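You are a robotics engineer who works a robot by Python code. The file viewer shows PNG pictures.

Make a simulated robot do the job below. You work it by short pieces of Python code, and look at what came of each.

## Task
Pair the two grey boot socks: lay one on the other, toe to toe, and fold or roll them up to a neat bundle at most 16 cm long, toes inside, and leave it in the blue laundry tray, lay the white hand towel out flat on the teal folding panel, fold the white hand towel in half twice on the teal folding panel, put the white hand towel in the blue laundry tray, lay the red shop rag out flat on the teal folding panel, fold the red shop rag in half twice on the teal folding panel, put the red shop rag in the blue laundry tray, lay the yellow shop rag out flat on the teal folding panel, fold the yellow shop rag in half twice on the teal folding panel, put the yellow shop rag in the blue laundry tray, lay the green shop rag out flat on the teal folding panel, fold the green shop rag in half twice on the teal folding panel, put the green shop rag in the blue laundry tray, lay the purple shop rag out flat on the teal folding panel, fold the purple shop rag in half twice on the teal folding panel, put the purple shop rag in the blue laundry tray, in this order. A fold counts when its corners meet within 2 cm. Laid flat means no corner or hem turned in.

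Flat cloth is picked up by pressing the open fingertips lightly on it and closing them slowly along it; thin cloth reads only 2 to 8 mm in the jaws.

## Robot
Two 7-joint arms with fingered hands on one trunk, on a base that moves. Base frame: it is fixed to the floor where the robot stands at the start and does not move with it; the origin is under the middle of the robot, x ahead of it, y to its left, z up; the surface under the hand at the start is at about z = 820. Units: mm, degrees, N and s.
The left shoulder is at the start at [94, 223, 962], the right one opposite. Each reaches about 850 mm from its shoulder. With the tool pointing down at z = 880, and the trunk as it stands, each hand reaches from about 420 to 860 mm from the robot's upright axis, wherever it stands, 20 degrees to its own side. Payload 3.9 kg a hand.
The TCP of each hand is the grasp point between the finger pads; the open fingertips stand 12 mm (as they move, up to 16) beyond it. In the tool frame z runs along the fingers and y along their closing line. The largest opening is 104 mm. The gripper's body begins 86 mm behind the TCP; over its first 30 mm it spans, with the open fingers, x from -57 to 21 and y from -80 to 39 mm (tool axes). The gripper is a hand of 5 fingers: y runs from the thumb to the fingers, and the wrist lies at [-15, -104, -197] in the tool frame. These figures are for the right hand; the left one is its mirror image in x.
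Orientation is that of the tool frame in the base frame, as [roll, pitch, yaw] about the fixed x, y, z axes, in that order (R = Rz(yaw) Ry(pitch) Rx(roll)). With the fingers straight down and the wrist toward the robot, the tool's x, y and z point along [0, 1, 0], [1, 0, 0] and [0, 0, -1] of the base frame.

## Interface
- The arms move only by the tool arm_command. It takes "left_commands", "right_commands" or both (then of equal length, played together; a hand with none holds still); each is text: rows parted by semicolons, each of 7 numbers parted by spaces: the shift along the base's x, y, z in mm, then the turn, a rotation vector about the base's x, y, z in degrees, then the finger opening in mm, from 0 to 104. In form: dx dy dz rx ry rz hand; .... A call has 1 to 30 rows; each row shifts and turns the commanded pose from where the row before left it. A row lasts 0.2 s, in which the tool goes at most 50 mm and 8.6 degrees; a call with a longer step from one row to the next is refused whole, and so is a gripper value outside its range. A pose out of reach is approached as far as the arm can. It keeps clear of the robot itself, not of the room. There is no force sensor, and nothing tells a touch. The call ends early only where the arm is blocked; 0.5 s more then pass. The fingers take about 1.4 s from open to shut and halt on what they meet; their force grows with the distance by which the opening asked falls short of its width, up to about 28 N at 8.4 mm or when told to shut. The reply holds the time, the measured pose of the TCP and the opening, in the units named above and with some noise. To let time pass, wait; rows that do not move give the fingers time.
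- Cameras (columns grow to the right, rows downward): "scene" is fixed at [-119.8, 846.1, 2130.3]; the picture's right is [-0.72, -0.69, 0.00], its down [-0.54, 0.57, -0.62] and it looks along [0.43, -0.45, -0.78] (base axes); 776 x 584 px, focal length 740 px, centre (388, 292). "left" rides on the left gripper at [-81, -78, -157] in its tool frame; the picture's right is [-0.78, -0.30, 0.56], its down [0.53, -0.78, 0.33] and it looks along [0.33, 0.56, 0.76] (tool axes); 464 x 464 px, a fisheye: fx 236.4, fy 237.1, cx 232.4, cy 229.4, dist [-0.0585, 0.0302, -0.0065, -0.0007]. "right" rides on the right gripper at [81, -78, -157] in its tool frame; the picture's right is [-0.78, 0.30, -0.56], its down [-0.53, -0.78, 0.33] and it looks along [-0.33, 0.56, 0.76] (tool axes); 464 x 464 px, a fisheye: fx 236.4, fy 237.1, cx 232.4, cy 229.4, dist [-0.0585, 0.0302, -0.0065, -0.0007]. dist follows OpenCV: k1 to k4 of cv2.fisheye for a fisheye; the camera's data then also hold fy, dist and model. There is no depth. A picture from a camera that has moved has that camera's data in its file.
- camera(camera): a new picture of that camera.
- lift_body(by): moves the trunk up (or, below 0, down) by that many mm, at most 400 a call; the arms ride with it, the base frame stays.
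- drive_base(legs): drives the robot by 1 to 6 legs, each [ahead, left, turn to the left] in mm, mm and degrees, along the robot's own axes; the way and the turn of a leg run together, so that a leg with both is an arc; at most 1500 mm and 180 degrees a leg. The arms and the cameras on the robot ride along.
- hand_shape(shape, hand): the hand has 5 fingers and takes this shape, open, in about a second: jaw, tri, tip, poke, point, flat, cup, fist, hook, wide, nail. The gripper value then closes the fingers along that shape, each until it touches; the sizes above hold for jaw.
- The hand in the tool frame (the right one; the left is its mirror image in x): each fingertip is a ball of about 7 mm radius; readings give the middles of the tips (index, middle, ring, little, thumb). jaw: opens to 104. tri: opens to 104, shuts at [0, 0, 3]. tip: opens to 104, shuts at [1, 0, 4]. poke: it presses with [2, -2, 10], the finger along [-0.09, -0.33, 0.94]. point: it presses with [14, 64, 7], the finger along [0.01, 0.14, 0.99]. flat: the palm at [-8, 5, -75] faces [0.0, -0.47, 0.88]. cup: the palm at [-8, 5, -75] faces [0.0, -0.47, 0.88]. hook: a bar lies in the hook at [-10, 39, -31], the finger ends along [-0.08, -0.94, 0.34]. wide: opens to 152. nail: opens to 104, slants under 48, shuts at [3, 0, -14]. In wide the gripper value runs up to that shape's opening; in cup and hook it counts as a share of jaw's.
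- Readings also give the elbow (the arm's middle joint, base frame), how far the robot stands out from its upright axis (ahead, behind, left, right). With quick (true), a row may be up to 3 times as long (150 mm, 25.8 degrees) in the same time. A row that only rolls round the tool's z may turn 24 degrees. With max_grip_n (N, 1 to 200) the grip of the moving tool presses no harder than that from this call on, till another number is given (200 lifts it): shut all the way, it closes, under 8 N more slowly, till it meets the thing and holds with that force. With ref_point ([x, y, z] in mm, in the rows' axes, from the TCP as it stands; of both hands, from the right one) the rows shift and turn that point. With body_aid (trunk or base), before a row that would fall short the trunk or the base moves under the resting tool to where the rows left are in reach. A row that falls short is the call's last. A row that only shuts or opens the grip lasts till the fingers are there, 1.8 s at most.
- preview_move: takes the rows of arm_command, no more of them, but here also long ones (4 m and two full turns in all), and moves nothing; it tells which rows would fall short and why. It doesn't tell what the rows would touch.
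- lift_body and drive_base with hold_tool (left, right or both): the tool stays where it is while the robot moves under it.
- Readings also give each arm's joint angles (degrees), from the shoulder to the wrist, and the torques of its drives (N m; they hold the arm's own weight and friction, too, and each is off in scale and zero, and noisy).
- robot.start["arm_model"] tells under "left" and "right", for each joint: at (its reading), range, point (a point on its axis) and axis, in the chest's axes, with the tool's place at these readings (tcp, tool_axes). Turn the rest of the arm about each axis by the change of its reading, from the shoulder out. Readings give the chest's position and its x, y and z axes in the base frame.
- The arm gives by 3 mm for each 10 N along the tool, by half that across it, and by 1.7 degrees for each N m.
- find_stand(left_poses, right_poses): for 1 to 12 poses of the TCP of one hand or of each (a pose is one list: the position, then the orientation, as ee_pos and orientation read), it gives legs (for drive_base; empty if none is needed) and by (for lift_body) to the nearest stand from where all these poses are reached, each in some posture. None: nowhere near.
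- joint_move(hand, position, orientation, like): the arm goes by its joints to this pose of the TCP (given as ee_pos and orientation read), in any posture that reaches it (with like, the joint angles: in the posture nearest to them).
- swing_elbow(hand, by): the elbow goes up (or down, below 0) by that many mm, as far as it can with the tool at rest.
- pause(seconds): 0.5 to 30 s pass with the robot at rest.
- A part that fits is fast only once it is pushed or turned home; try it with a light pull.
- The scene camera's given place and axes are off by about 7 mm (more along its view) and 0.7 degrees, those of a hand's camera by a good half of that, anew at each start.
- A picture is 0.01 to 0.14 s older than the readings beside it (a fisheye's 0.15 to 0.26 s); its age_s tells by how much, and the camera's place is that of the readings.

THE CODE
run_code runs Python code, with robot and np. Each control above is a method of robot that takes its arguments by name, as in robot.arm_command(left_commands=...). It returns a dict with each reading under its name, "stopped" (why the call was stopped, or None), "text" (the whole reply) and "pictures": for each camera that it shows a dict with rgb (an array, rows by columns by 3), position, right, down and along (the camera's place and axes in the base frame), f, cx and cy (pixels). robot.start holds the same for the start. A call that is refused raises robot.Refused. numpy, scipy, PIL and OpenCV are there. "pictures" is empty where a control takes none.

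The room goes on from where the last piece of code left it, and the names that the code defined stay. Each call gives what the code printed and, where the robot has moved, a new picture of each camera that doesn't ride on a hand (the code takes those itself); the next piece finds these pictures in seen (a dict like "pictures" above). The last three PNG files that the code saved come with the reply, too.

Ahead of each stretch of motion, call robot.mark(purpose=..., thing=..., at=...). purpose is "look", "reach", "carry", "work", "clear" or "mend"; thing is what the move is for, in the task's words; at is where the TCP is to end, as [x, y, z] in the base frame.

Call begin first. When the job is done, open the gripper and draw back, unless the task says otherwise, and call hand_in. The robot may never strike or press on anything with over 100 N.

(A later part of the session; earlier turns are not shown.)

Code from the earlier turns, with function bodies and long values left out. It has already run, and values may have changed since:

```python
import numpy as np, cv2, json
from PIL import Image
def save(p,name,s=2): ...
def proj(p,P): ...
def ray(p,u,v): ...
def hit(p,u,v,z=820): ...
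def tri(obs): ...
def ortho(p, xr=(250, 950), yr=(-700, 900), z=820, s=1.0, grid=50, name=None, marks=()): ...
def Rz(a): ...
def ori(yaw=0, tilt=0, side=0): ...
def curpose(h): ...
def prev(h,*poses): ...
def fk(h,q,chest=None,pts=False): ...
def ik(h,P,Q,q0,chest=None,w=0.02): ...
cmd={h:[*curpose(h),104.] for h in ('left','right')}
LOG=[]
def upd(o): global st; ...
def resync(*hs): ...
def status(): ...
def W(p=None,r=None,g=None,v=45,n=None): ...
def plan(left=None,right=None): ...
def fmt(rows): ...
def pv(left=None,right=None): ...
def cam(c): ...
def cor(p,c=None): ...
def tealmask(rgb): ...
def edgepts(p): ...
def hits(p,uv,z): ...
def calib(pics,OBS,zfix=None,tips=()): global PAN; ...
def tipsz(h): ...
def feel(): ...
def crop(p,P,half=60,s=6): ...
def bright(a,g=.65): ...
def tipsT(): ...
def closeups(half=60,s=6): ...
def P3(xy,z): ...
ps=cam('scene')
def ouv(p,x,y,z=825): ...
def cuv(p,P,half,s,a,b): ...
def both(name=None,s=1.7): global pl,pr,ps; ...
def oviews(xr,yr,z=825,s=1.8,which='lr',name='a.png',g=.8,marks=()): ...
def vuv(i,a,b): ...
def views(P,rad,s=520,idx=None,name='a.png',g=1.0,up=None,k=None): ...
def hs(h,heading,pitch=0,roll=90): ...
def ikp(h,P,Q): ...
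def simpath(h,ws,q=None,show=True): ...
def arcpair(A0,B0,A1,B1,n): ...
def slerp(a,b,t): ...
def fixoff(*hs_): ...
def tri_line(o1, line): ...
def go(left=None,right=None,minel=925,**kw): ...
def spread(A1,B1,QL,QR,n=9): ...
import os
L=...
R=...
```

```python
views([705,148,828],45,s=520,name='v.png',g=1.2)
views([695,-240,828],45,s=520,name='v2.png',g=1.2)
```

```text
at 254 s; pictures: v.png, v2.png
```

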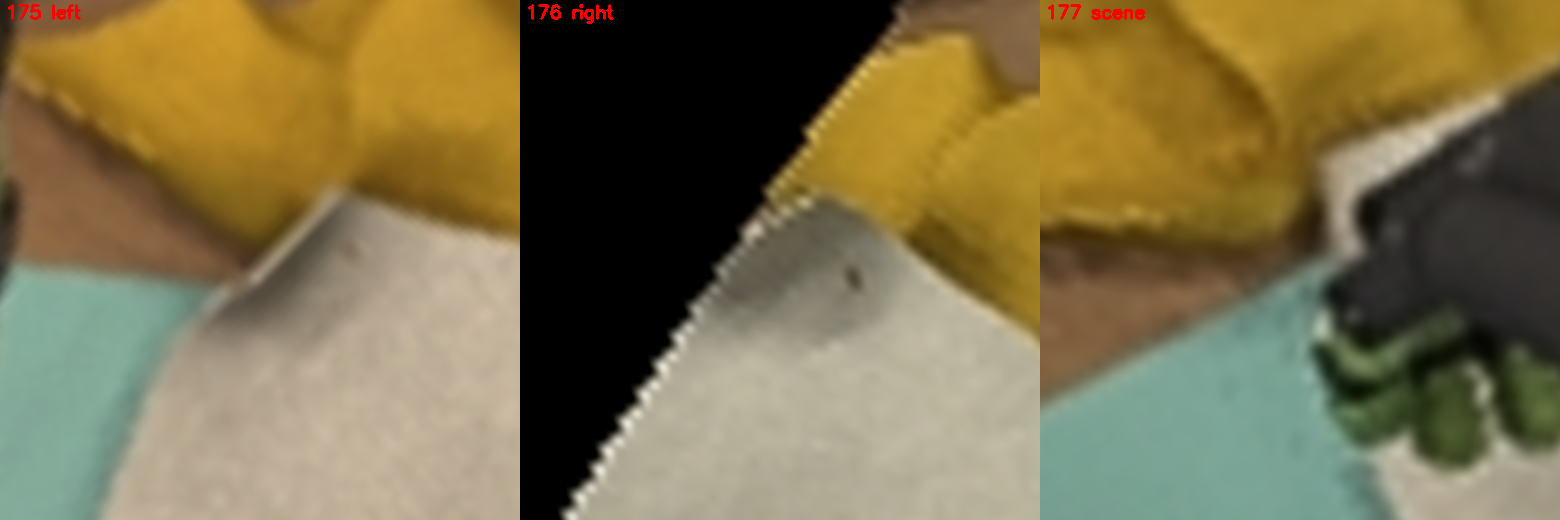

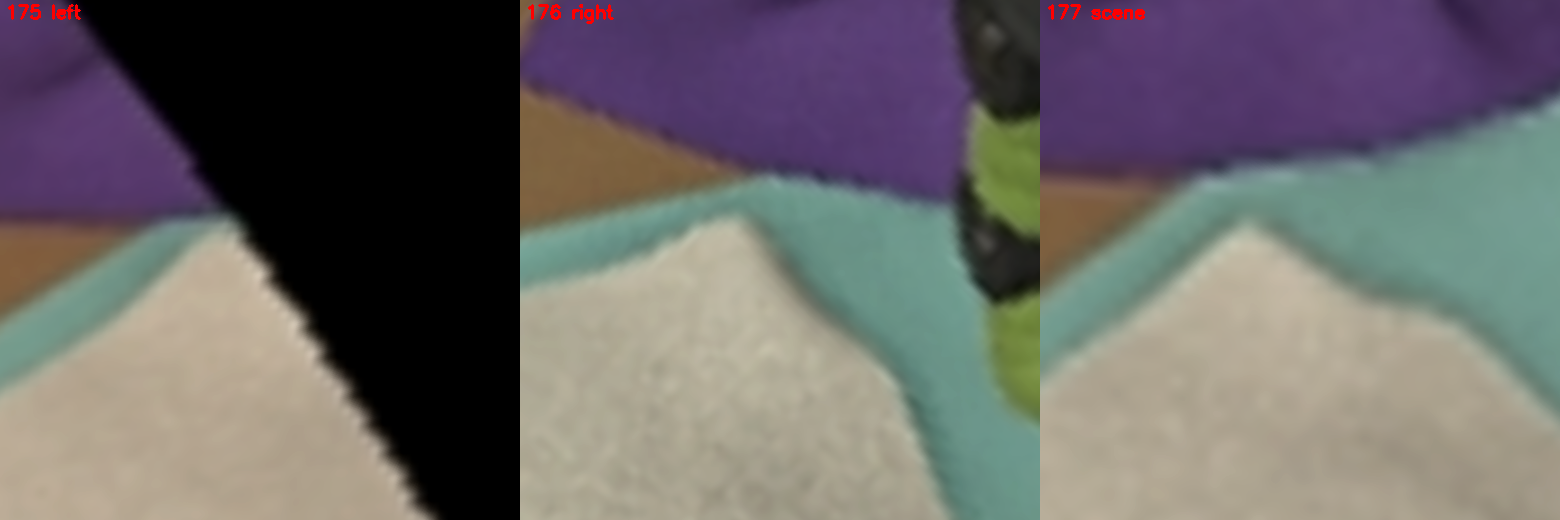

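```python
views([705,148,828],45,s=520,name='v.png',g=1.2)
print(tri([vuv(175,335,188),vuv(176,820,195)]))
print(tri([vuv(175,335,188),vuv(177,1320,158)]))
print(tri([vuv(175,335,188),vuv(176,820,195),vuv(177,1320,158)]))
print('spot',tri([vuv(175,355,255),vuv(176,853,277)]))
print(tri([vuv(175,250,280),vuv(176,750,230)]),tri([vuv(175,250,280),vuv(176,820,195)]))
views([695,-240,828],45,s=520,name='v2.png',g=1.2)
print(tri([vuv(175,238,215),vuv(176,738,214),vuv(177,1248,222)]))
print(tri([vuv(176,890,375),vuv(177,1450,318)]))
```

```text
(array([705.4, 134.8, 846.6]), [0.4, 0.4])
(array([716.4, 136.8, 836.5]), [0.2, 0.2])
(array([711. , 138.6, 842.1]), [2.8, 2.3, 2.2])
spot (array([707.5, 131.7, 829.8]), [0.1, 0.1])
(array([696.7, 147.1, 835.7]), [2.8, 2.8]) (array([709.3, 148.7, 830.3]), [8.5, 8.5])
(array([ 698.4, -232.9,  838.4]), [2.1, 0.6, 2.6])
(array([ 668.3, -250.7,  825.5]), [1.1, 1.1])
at 254 s; pictures: v.png, v2.png
```

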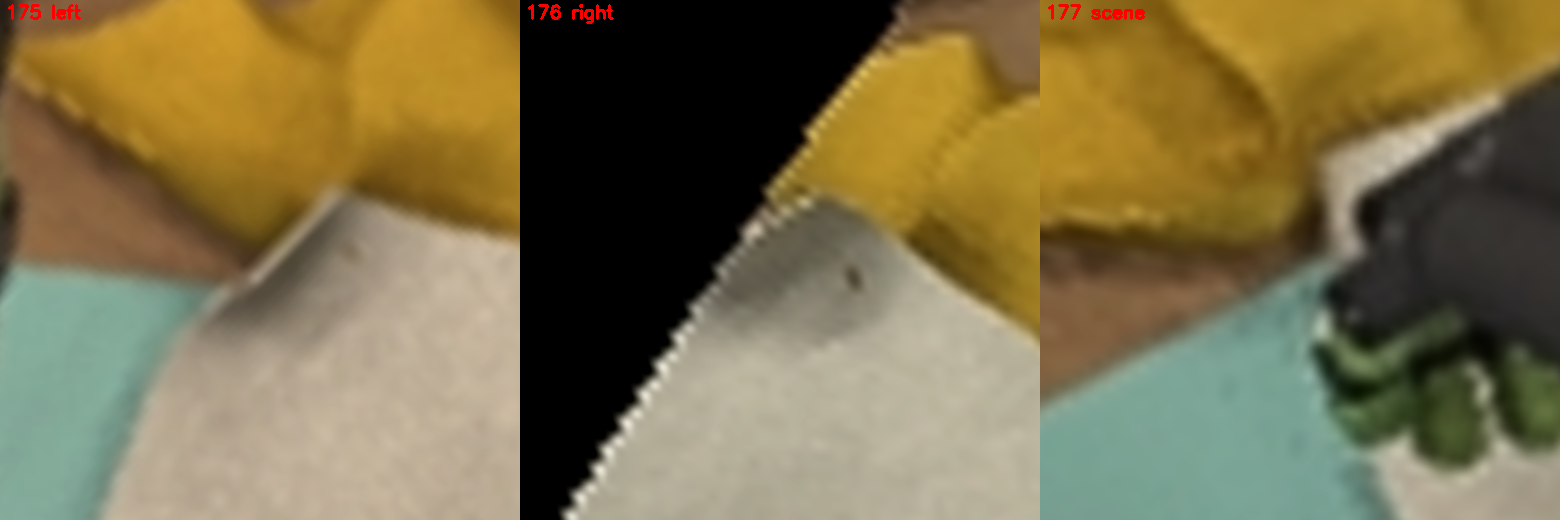

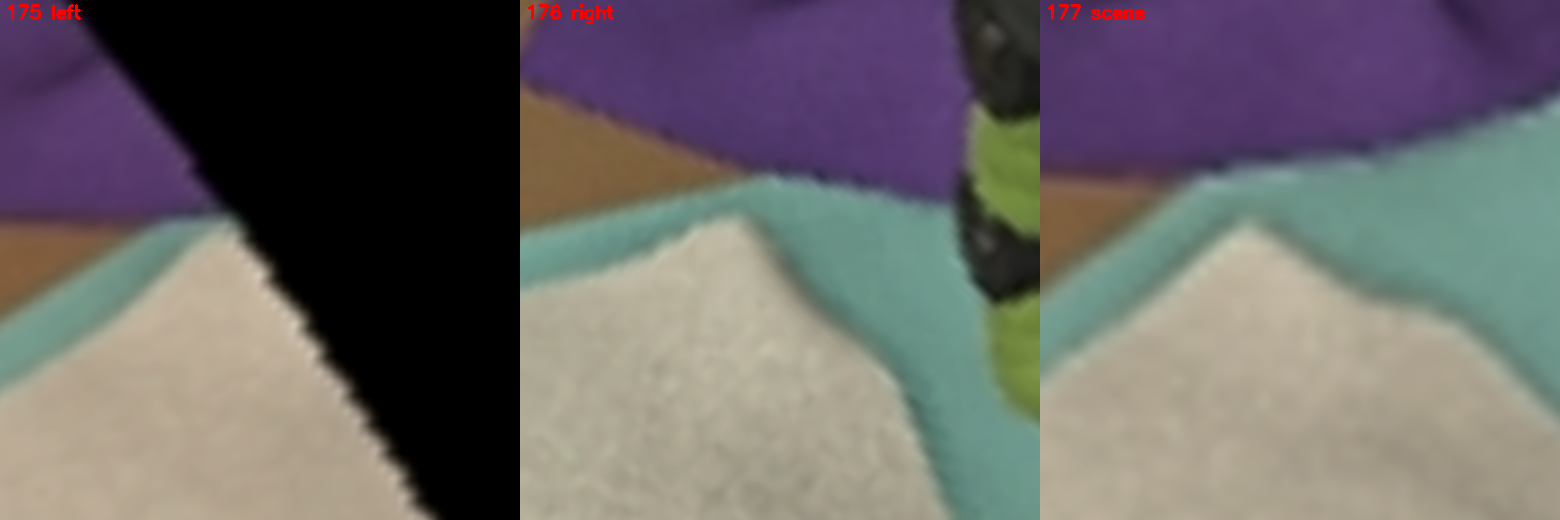

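```python
upd(robot.pause(seconds=3))
both()
views([705,148,828],45,s=400,idx=[175,176,177,len(LOG)-3,len(LOG)-2,len(LOG)-1],name='v.png',g=1.2)
views([695,-240,828],45,s=400,idx=[175,176,177,len(LOG)-3,len(LOG)-2,len(LOG)-1],name='v2.png',g=1.2)
```

```text
at 257 s; pictures: scene, v.png, v2.png
```

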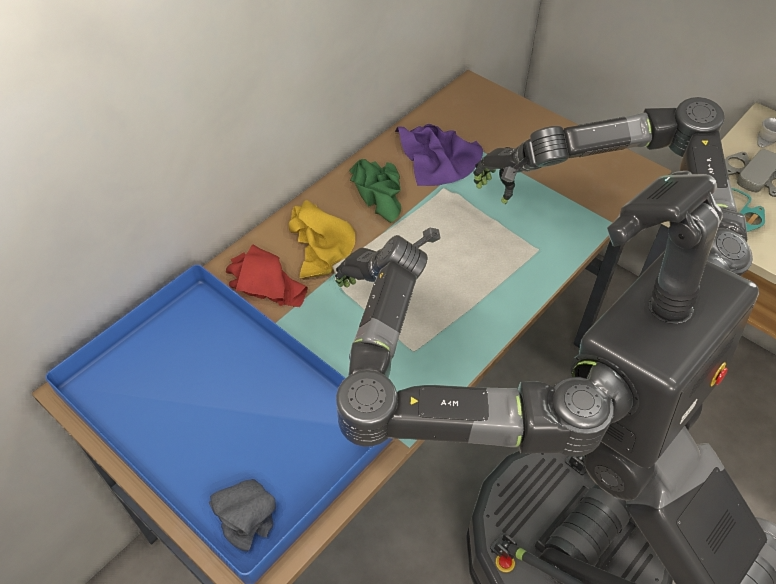

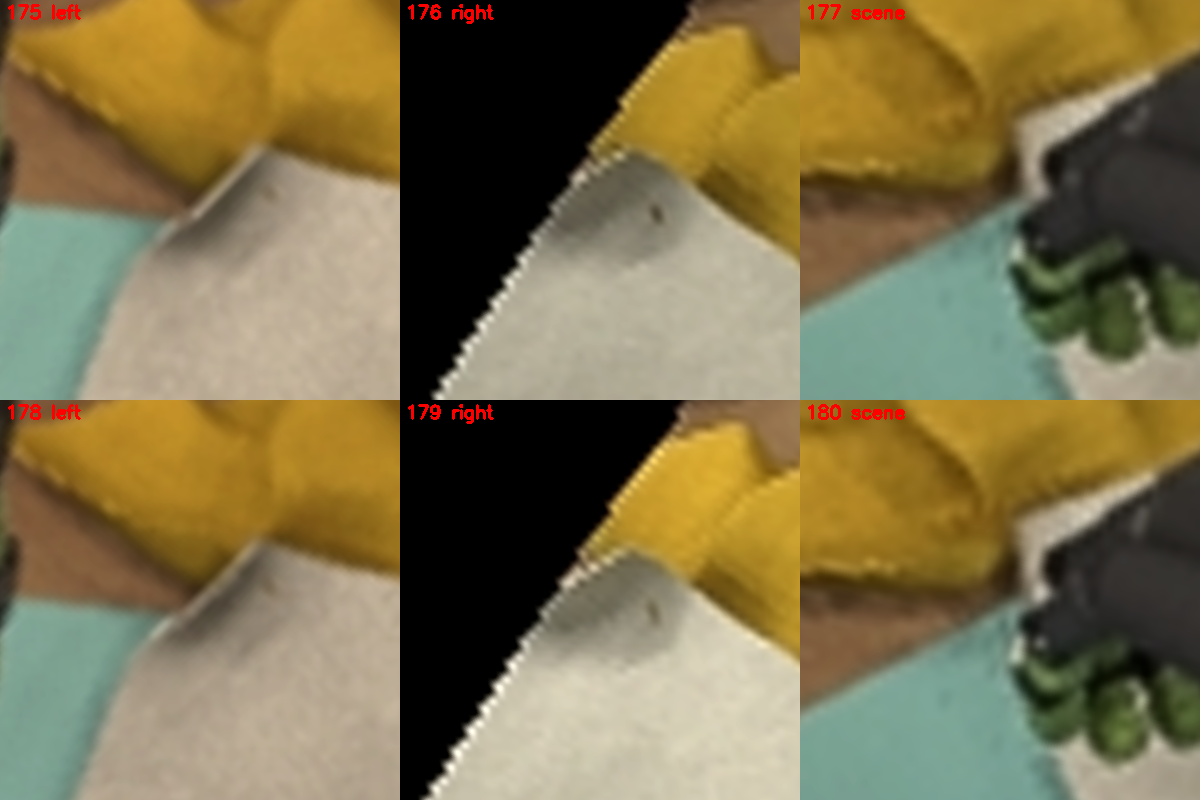

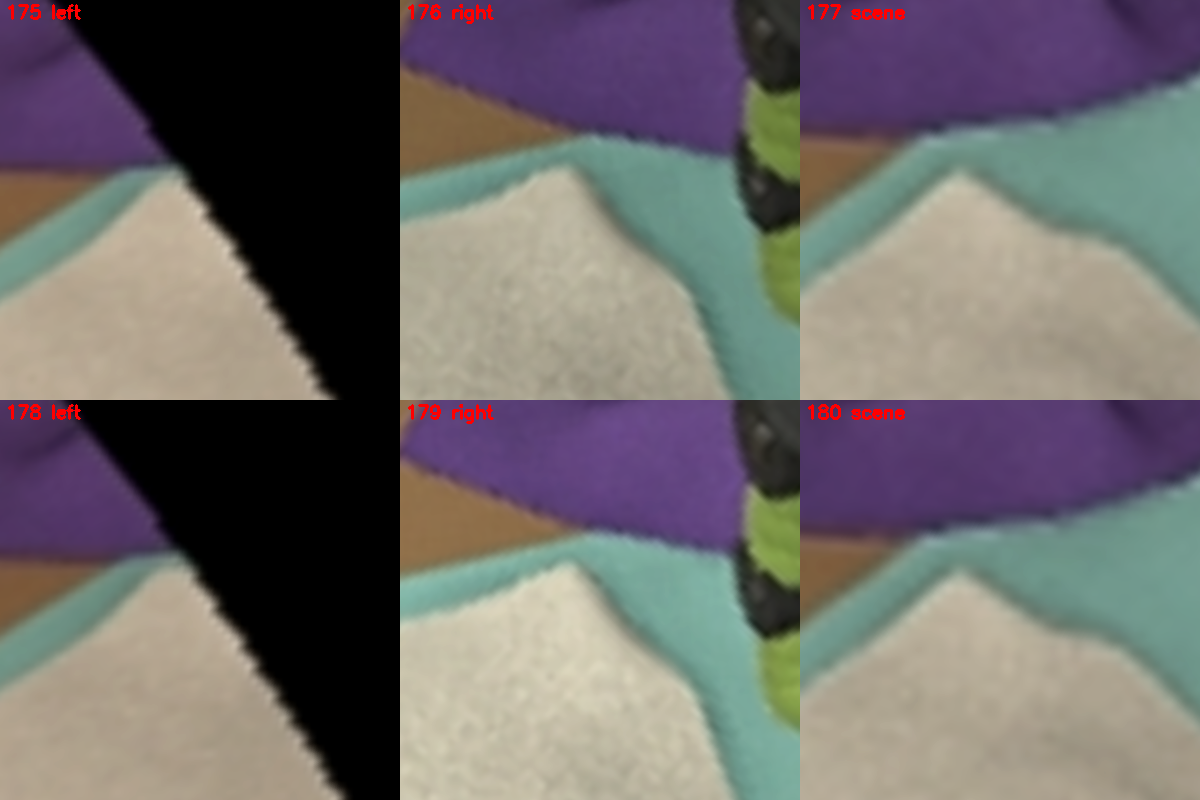

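```python
fixoff()
Q=ori(-2,2)
robot.mark(purpose='work',thing='white hand towel',at=[433,135,832])
L=[W([490,138,860],Q),W([480,135,840],v=25),W([478,135,832],v=8),W(n=1),W([433,135,832],v=15),W(n=1),W([436,135,855])]
R=[W([474,-211,860],Q),W([464,-208,840],v=25),W([462,-208,832],v=8),W(n=1),W([417,-208,832],v=15),W(n=1),W([420,-208,855])]
L+=[W([560,110,880],ori(0,3),g=20),W([630,100,862],ori(0,3),g=6)]
R+=[W([545,-190,880],ori(0,3),g=20),W([612,-190,862],ori(0,3),g=6)]
print(pv(L,R));simpath('left',L);simpath('right',R)
go(L,R)
both('cur.png')
oviews((340,740),(-300,220),822,1.2,which='lrs',name='ov.png')
```

```text
every row is in reach
left maxerr 0 min elbow z 1052 min wrist z 1025 q [92, 29, -90, 87, 50, -68, 66] elbow [340.0, 362.0, 1068.0] wrist [515.0, 115.0, 1054.0]
right maxerr 0 min elbow z 1095 min wrist z 1026 q [102, 42, -104, 95, 56, -58, 66] elbow [300.0, -428.0, 1110.0] wrist [497.0, -205.0, 1054.0]
t=261.3 rows 17
left [630.   99.2 859.8] err [ 0.  -0.8 -2.2] ang 0.3 gap 5.9 elbow [338.0, 365.0, 1067.0] q [92, 29, -90, 88, 49, -68, 67]
right [ 609.9 -189.3  859.5] err [-2.1  0.7 -2.5] ang 0.3 gap 7.7 elbow [298.0, -427.0, 1112.0] q [103, 42, -105, 96, 56, -58, 68]
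at 261 s; pictures: scene, cur.png, ov.png
```

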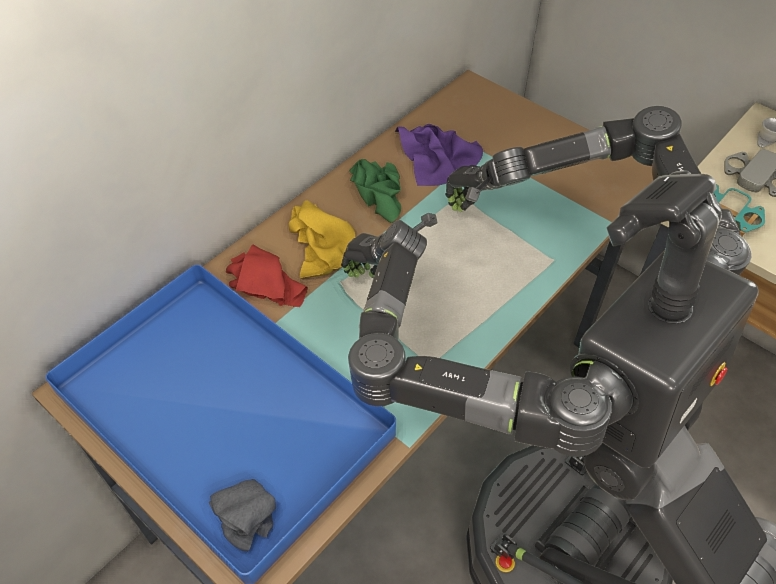

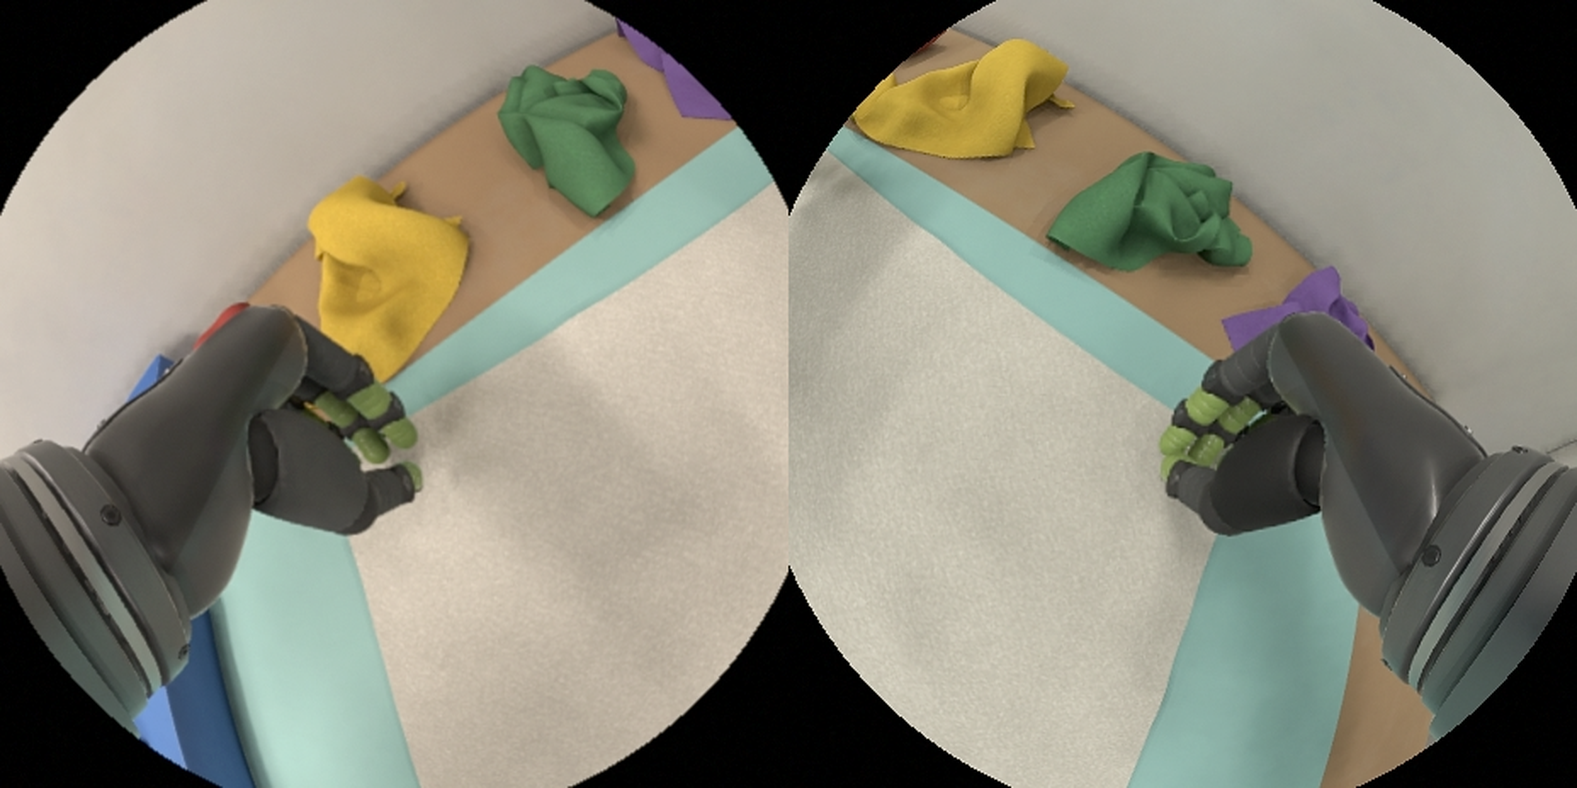

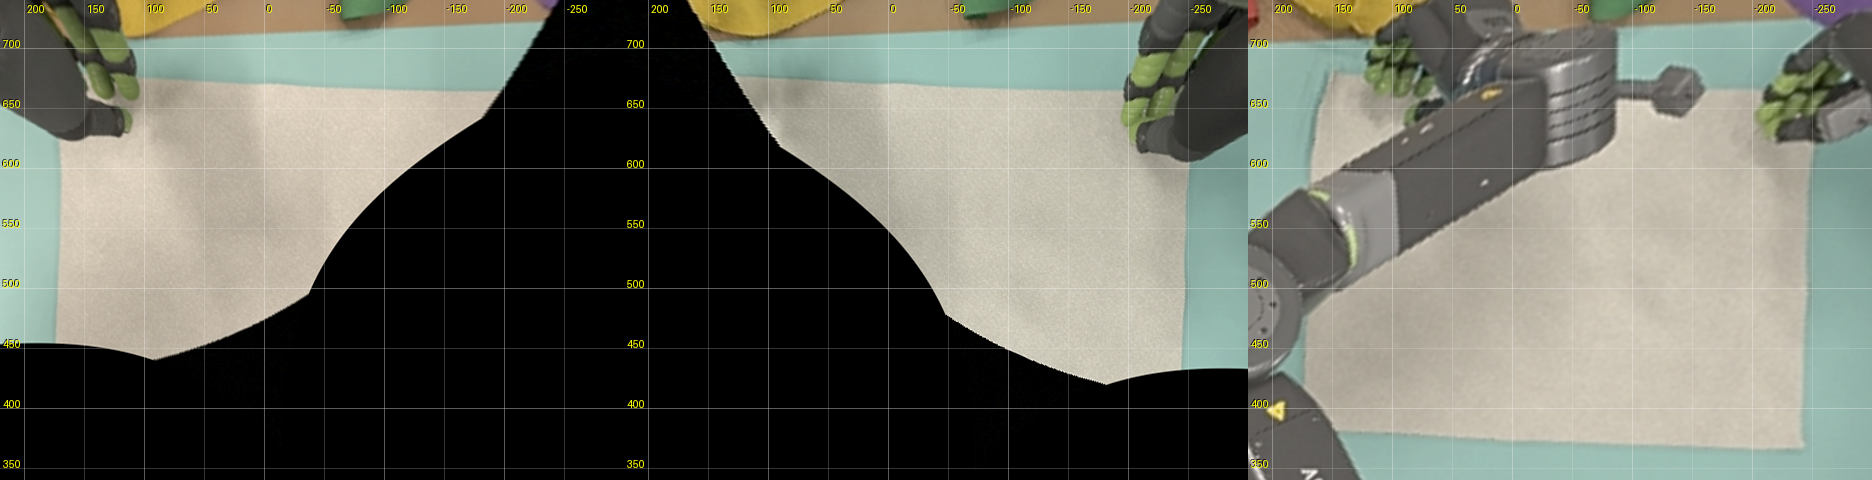

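```python
fixoff()
robot.mark(purpose='work',thing='white hand towel',at=[666,148,832])
Q=ori(-2,2)
L=[W([643,103,840],v=25),W([648,112,835],v=10),W([666,149,834.5],v=12),W([666,149,831.8]),W(n=4),W([667,152,850],v=20),W([620,160,895],Q,g=30),W([533,158,905],g=56)]
R=[W([624,-191,840],v=25),W([629,-200,835],v=10),W([647,-237,834.5],v=12),W([647,-237,831.8]),W(n=4),W([648,-240,850],v=20),W([600,-240,895],Q,g=30),W([516,-235,905],g=56)]
go(L,R)
both('cur.png')
oviews((340,740),(-300,220),822,1.2,which='lrs',name='ov.png')
n=len(LOG)
views([665,152,828],45,s=400,name='v.png',g=1.2);a=np.array(Image.open('v.png'))
views([650,-242,828],45,s=400,name='v2.png',g=1.2);b=np.array(Image.open('v2.png'))
Image.fromarray(np.vstack([a,b])).save('v.png');os.remove('v2.png')
```

```text
t=265.9 rows 17
left [535.6 156.8 903.9] err [ 2.6 -1.2 -1.1] ang 0.5 gap 55.9 elbow [283.0, 447.0, 1091.0] q [96, 46, -88, 113, 54, -75, 69]
right [ 515.  -233.1  906.7] err [-1.   1.9  1.7] ang 0.1 gap 54.7 elbow [229.0, -490.0, 1134.0] q [111, 58, -106, 118, 58, -67, 70]
at 266 s; pictures: scene, cur.png, ov.png, v.png
```

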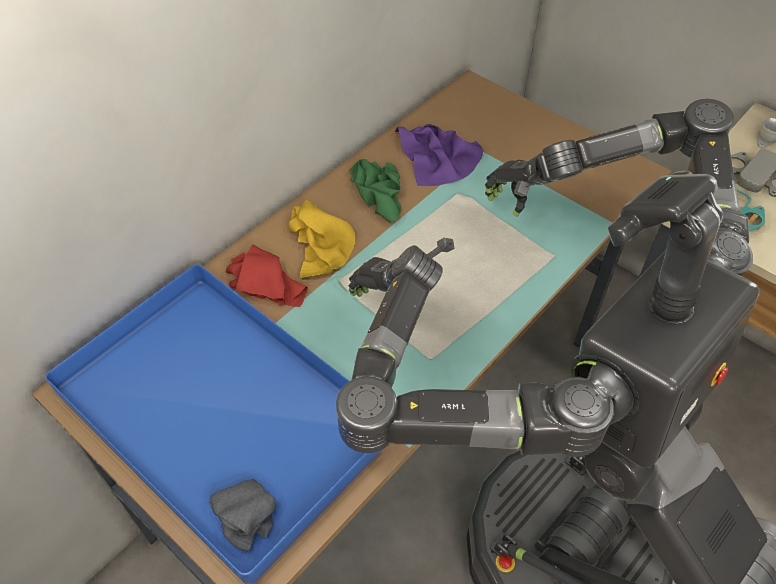

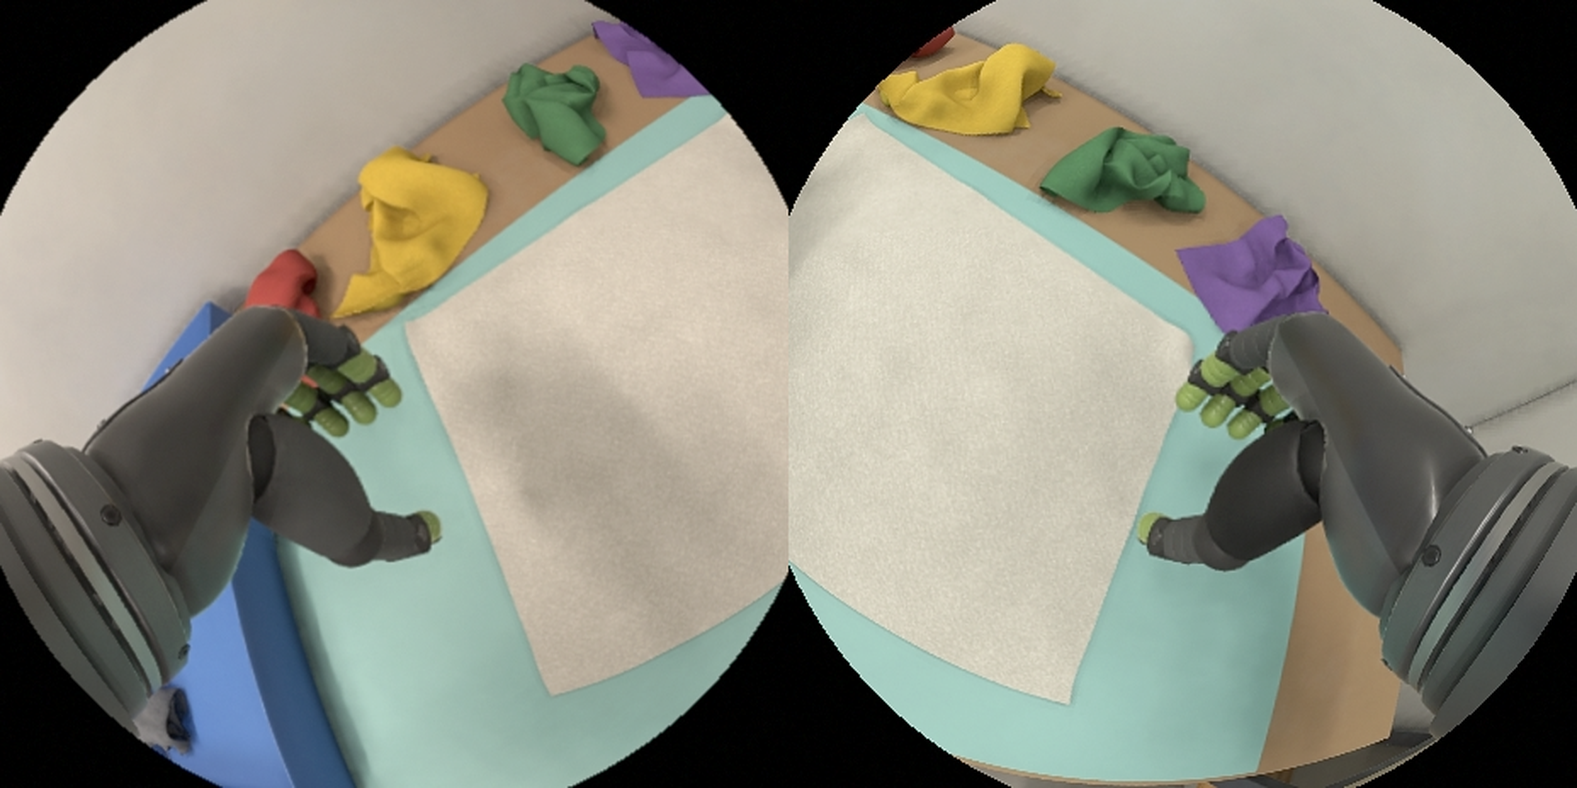

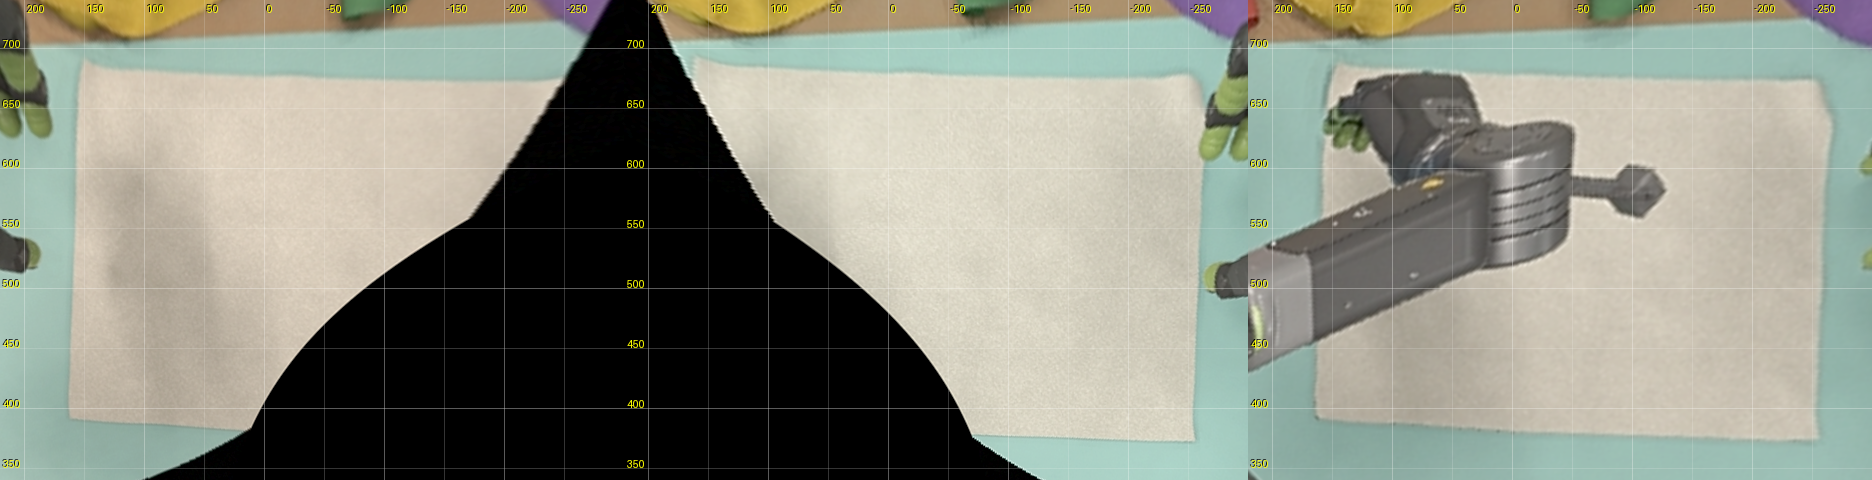

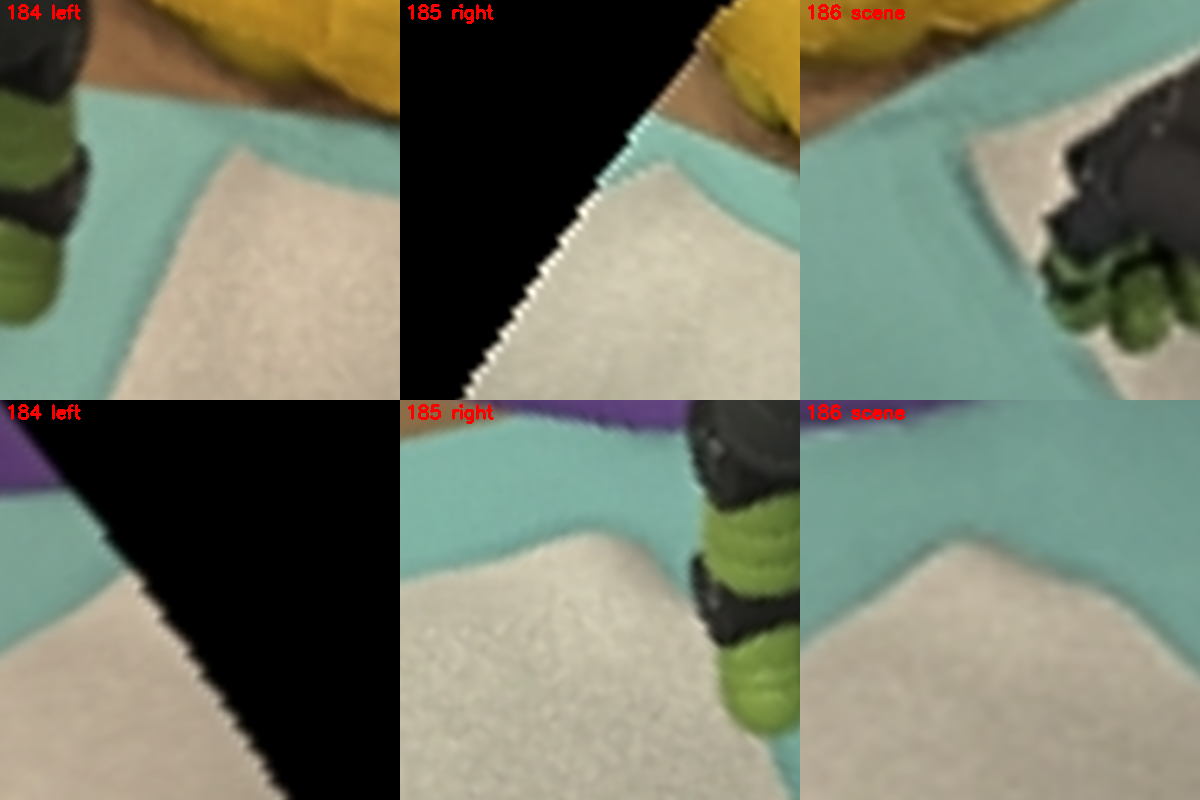

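```python
import datetime;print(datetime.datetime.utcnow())
i0=len(LOG)
upd(robot.pause(seconds=15))
both()
idx=[i0-3,i0-2,i0-1,len(LOG)-3,len(LOG)-2,len(LOG)-1]
views([675,152,828],35,s=400,idx=idx,name='v.png',g=1.3)
views([660,-255,828],35,s=400,idx=idx,name='v2.png',g=1.3)
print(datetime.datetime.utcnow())
```

```text
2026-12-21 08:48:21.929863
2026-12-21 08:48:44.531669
at 281 s; pictures: scene, v.png, v2.png
```

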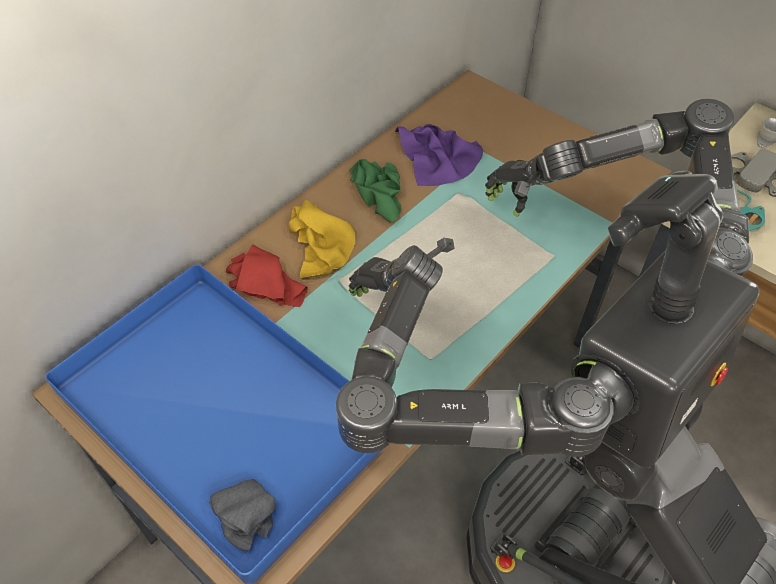

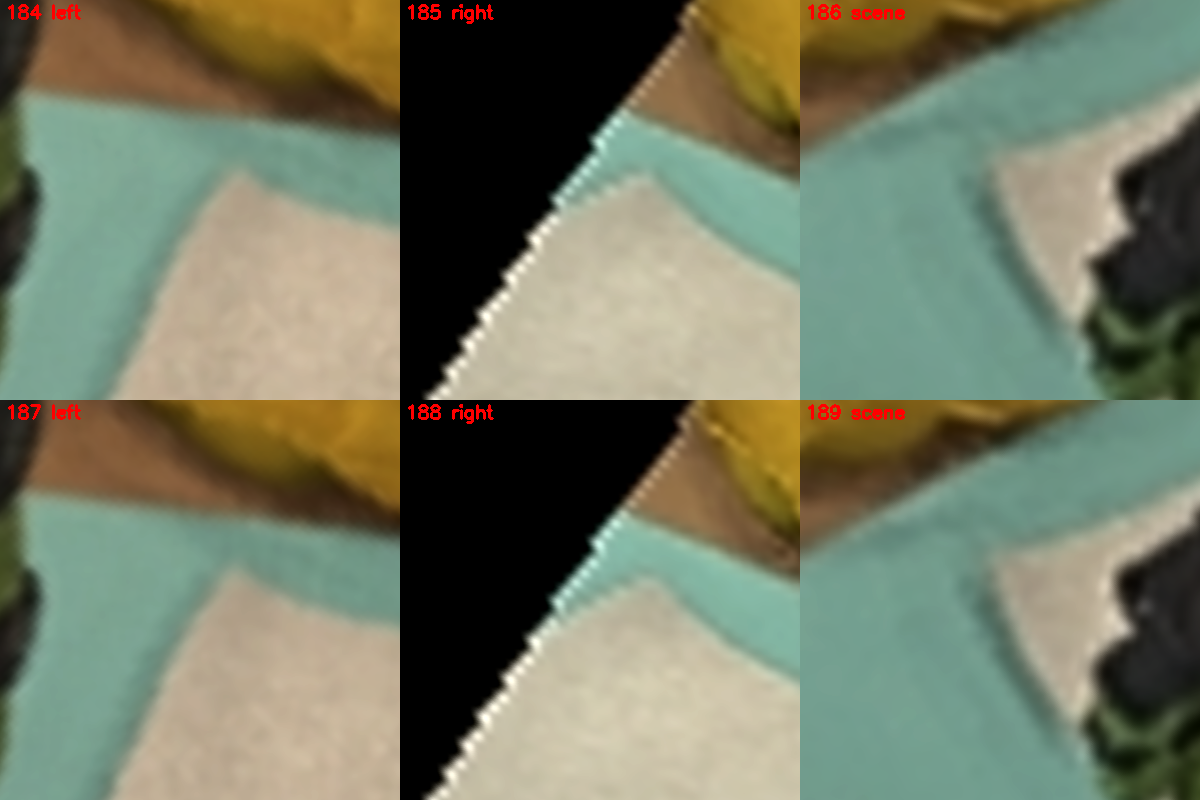

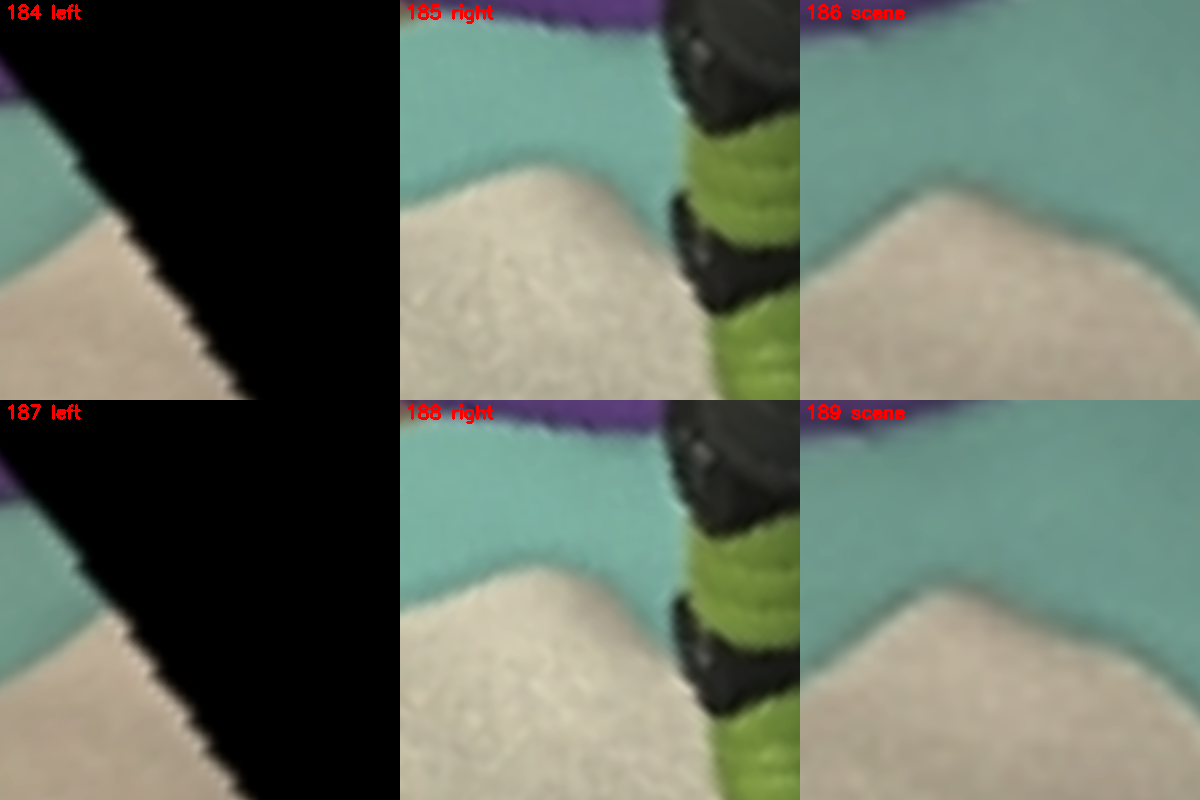

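```python
oviews((250,1000),(-950,-150),821,1.1,which='sr',name='ov.png')
save(bright(crop(ps,[600,-600,820],110,4),.9),'c.png',1)
oviews((560,760),(-470,-180),821,3,which='r',name='ov3.png',g=1.0)
```

```text
at 281 s; pictures: ov.png, c.png, ov3.png
```

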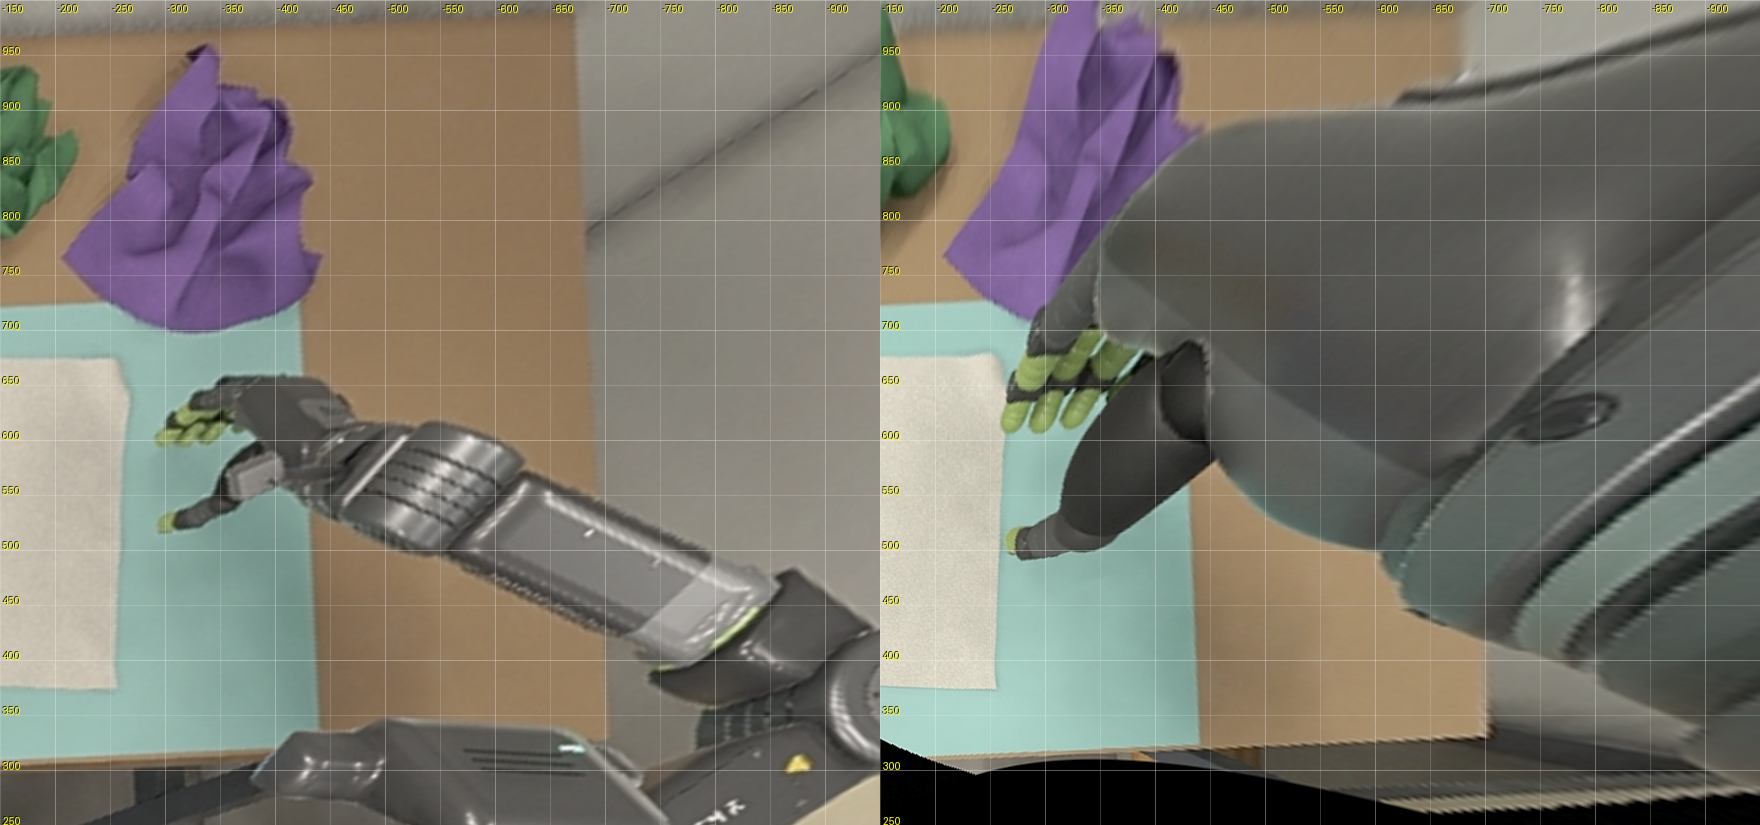

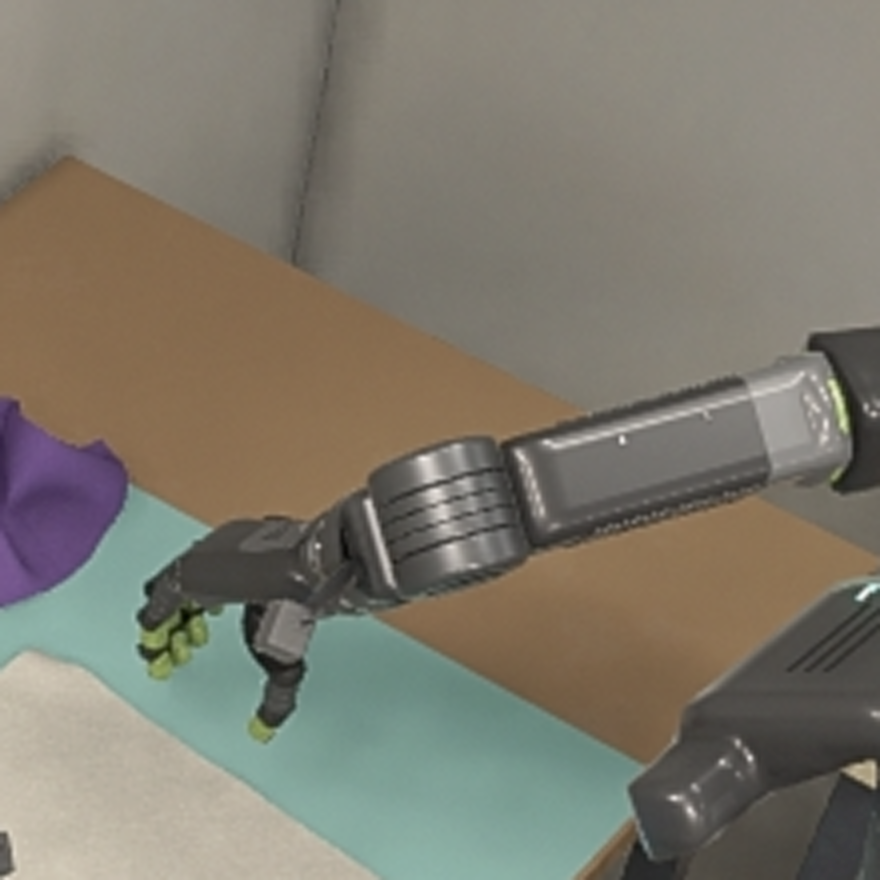

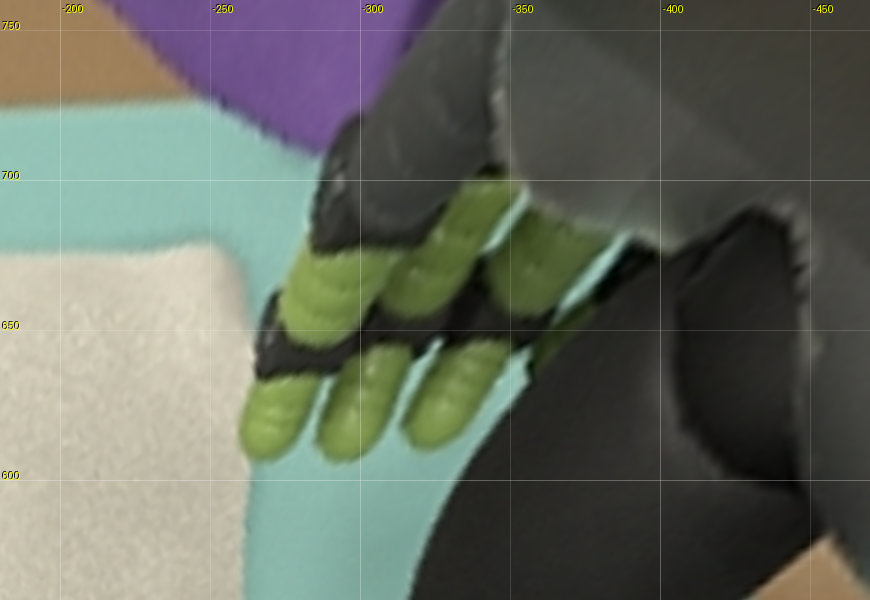

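```python
fixoff()
QR=ori(-2,1);QL=ori(-50,2)
R=[W([522,-195,850],QR,g=100),W([522,-190,838],v=12),W([522,-190,830.8],v=7),W(n=1),W([514,-651,830.5],v=25)]
L=[W([520,130,905],ori(-8,2)),None,None,None,W([490,-300,890],QL,g=70)]
print(pv(L,R));simpath('left',[w for w in L if w]+[W([495,-345,831])]);simpath('right',R)
print(pv([W([495,-345,890],QL),W([495,-345,831])],None))
tipsT()
```

```text
every row is in reach
left maxerr 30 min elbow z 1033 min wrist z 1014 q [85, -22, -90, 53, 57, -47, 35] elbow [332.0, 78.0, 1033.0] wrist [424.0, -210.0, 1014.0]
right maxerr 0 min elbow z 1087 min wrist z 1026 q [97, 77, -105, 57, 115, -43, -28] elbow [135.0, -539.0, 1087.0] wrist [406.0, -662.0, 1026.0]
left hand would fall short: row 10, 11, 12 (row 10: the arm would meet the other arm; short by 17.0 mm and 2.0 degrees; no clear posture reaches the last pose from here; it does with the base 0.0 mm ahead and -100.0 to the left; it does with the tool turned by [-11.0, -10.0, 0.0] degrees about the base axes; with body_aid the robot looks for a place from which the rows are in reach)
[[-6.0, 35.9, 3.7], [11.2, 34.9, 4.8], [28.5, 35.1, 0.8], [42.5, 36.5, -11.8], [-0.3, -35.0, 2.9]] [[6.1, 34.8, 3.8], [-10.9, 34.9, 4.5], [-28.1, 35.6, -0.2], [-43.0, 37.2, -14.1], [-0.2, -35.9, 3.8]]
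at 281 s; pictures: scene
```

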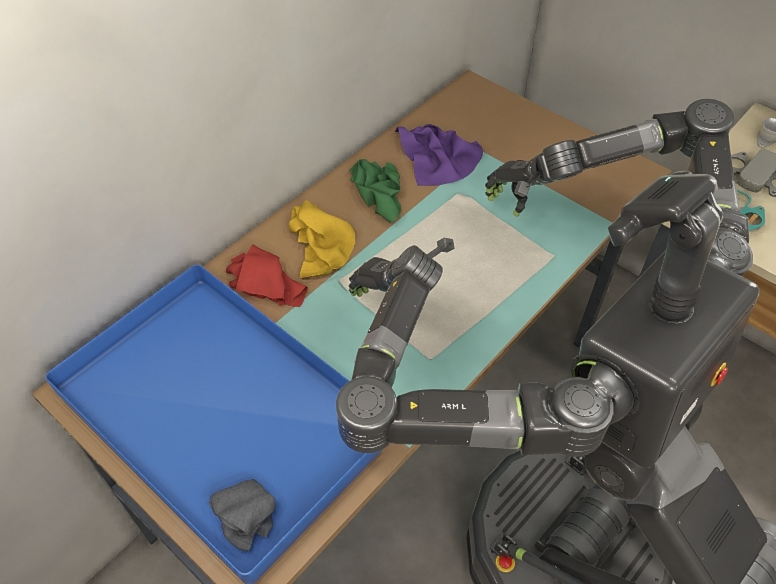

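```python
robot.mark(purpose='mend',thing='white hand towel',at=[514,-651,831])
R=[W([522,-195,850],QR,g=100),W([522,-190,838],v=12),W([522,-190,830.8],v=7),W(n=1),W([521,-215,830.8],v=13),W([514,-651,830.5],v=28)]
go(None,R)
feel()
both('cur.png')
oviews((330,760),(-780,-250),822,1.3,which='rs',name='ov.png')
views([665,-705,822],45,s=400,name='v.png',g=1.2)
```

```text
t=287.2 rows 25
left [536.1 156.  904.7] err [ 0.7 -0.7  0.8] ang 0.4 gap 55.9 elbow [284.0, 447.0, 1095.0] q [97, 46, -89, 113, 54, -75, 70]
right [ 513.1 -652.6  831.6] err [-0.9 -1.6  1.1] ang 0.1 gap 90.4 elbow [132.0, -538.0, 1088.0] q [98, 77, -106, 57, 115, -43, -28]
left cmdz 903.9 z 904.7 tips [895.5 894.3 898.3 910.9 893.3] gap 55.9 tq [14.29, -0.59, 6.77, 0.34, -0.78, 0.36, 0.03]
right cmdz 830.5 z 831.6 tips [823.  821.5 824.3 844.3 821.3] gap 90.4 tq [7.74, -0.13, 6.62, -1.38, 0.31, 0.59, -0.09]
at 288 s; pictures: scene, cur.png, ov.png, v.png
```

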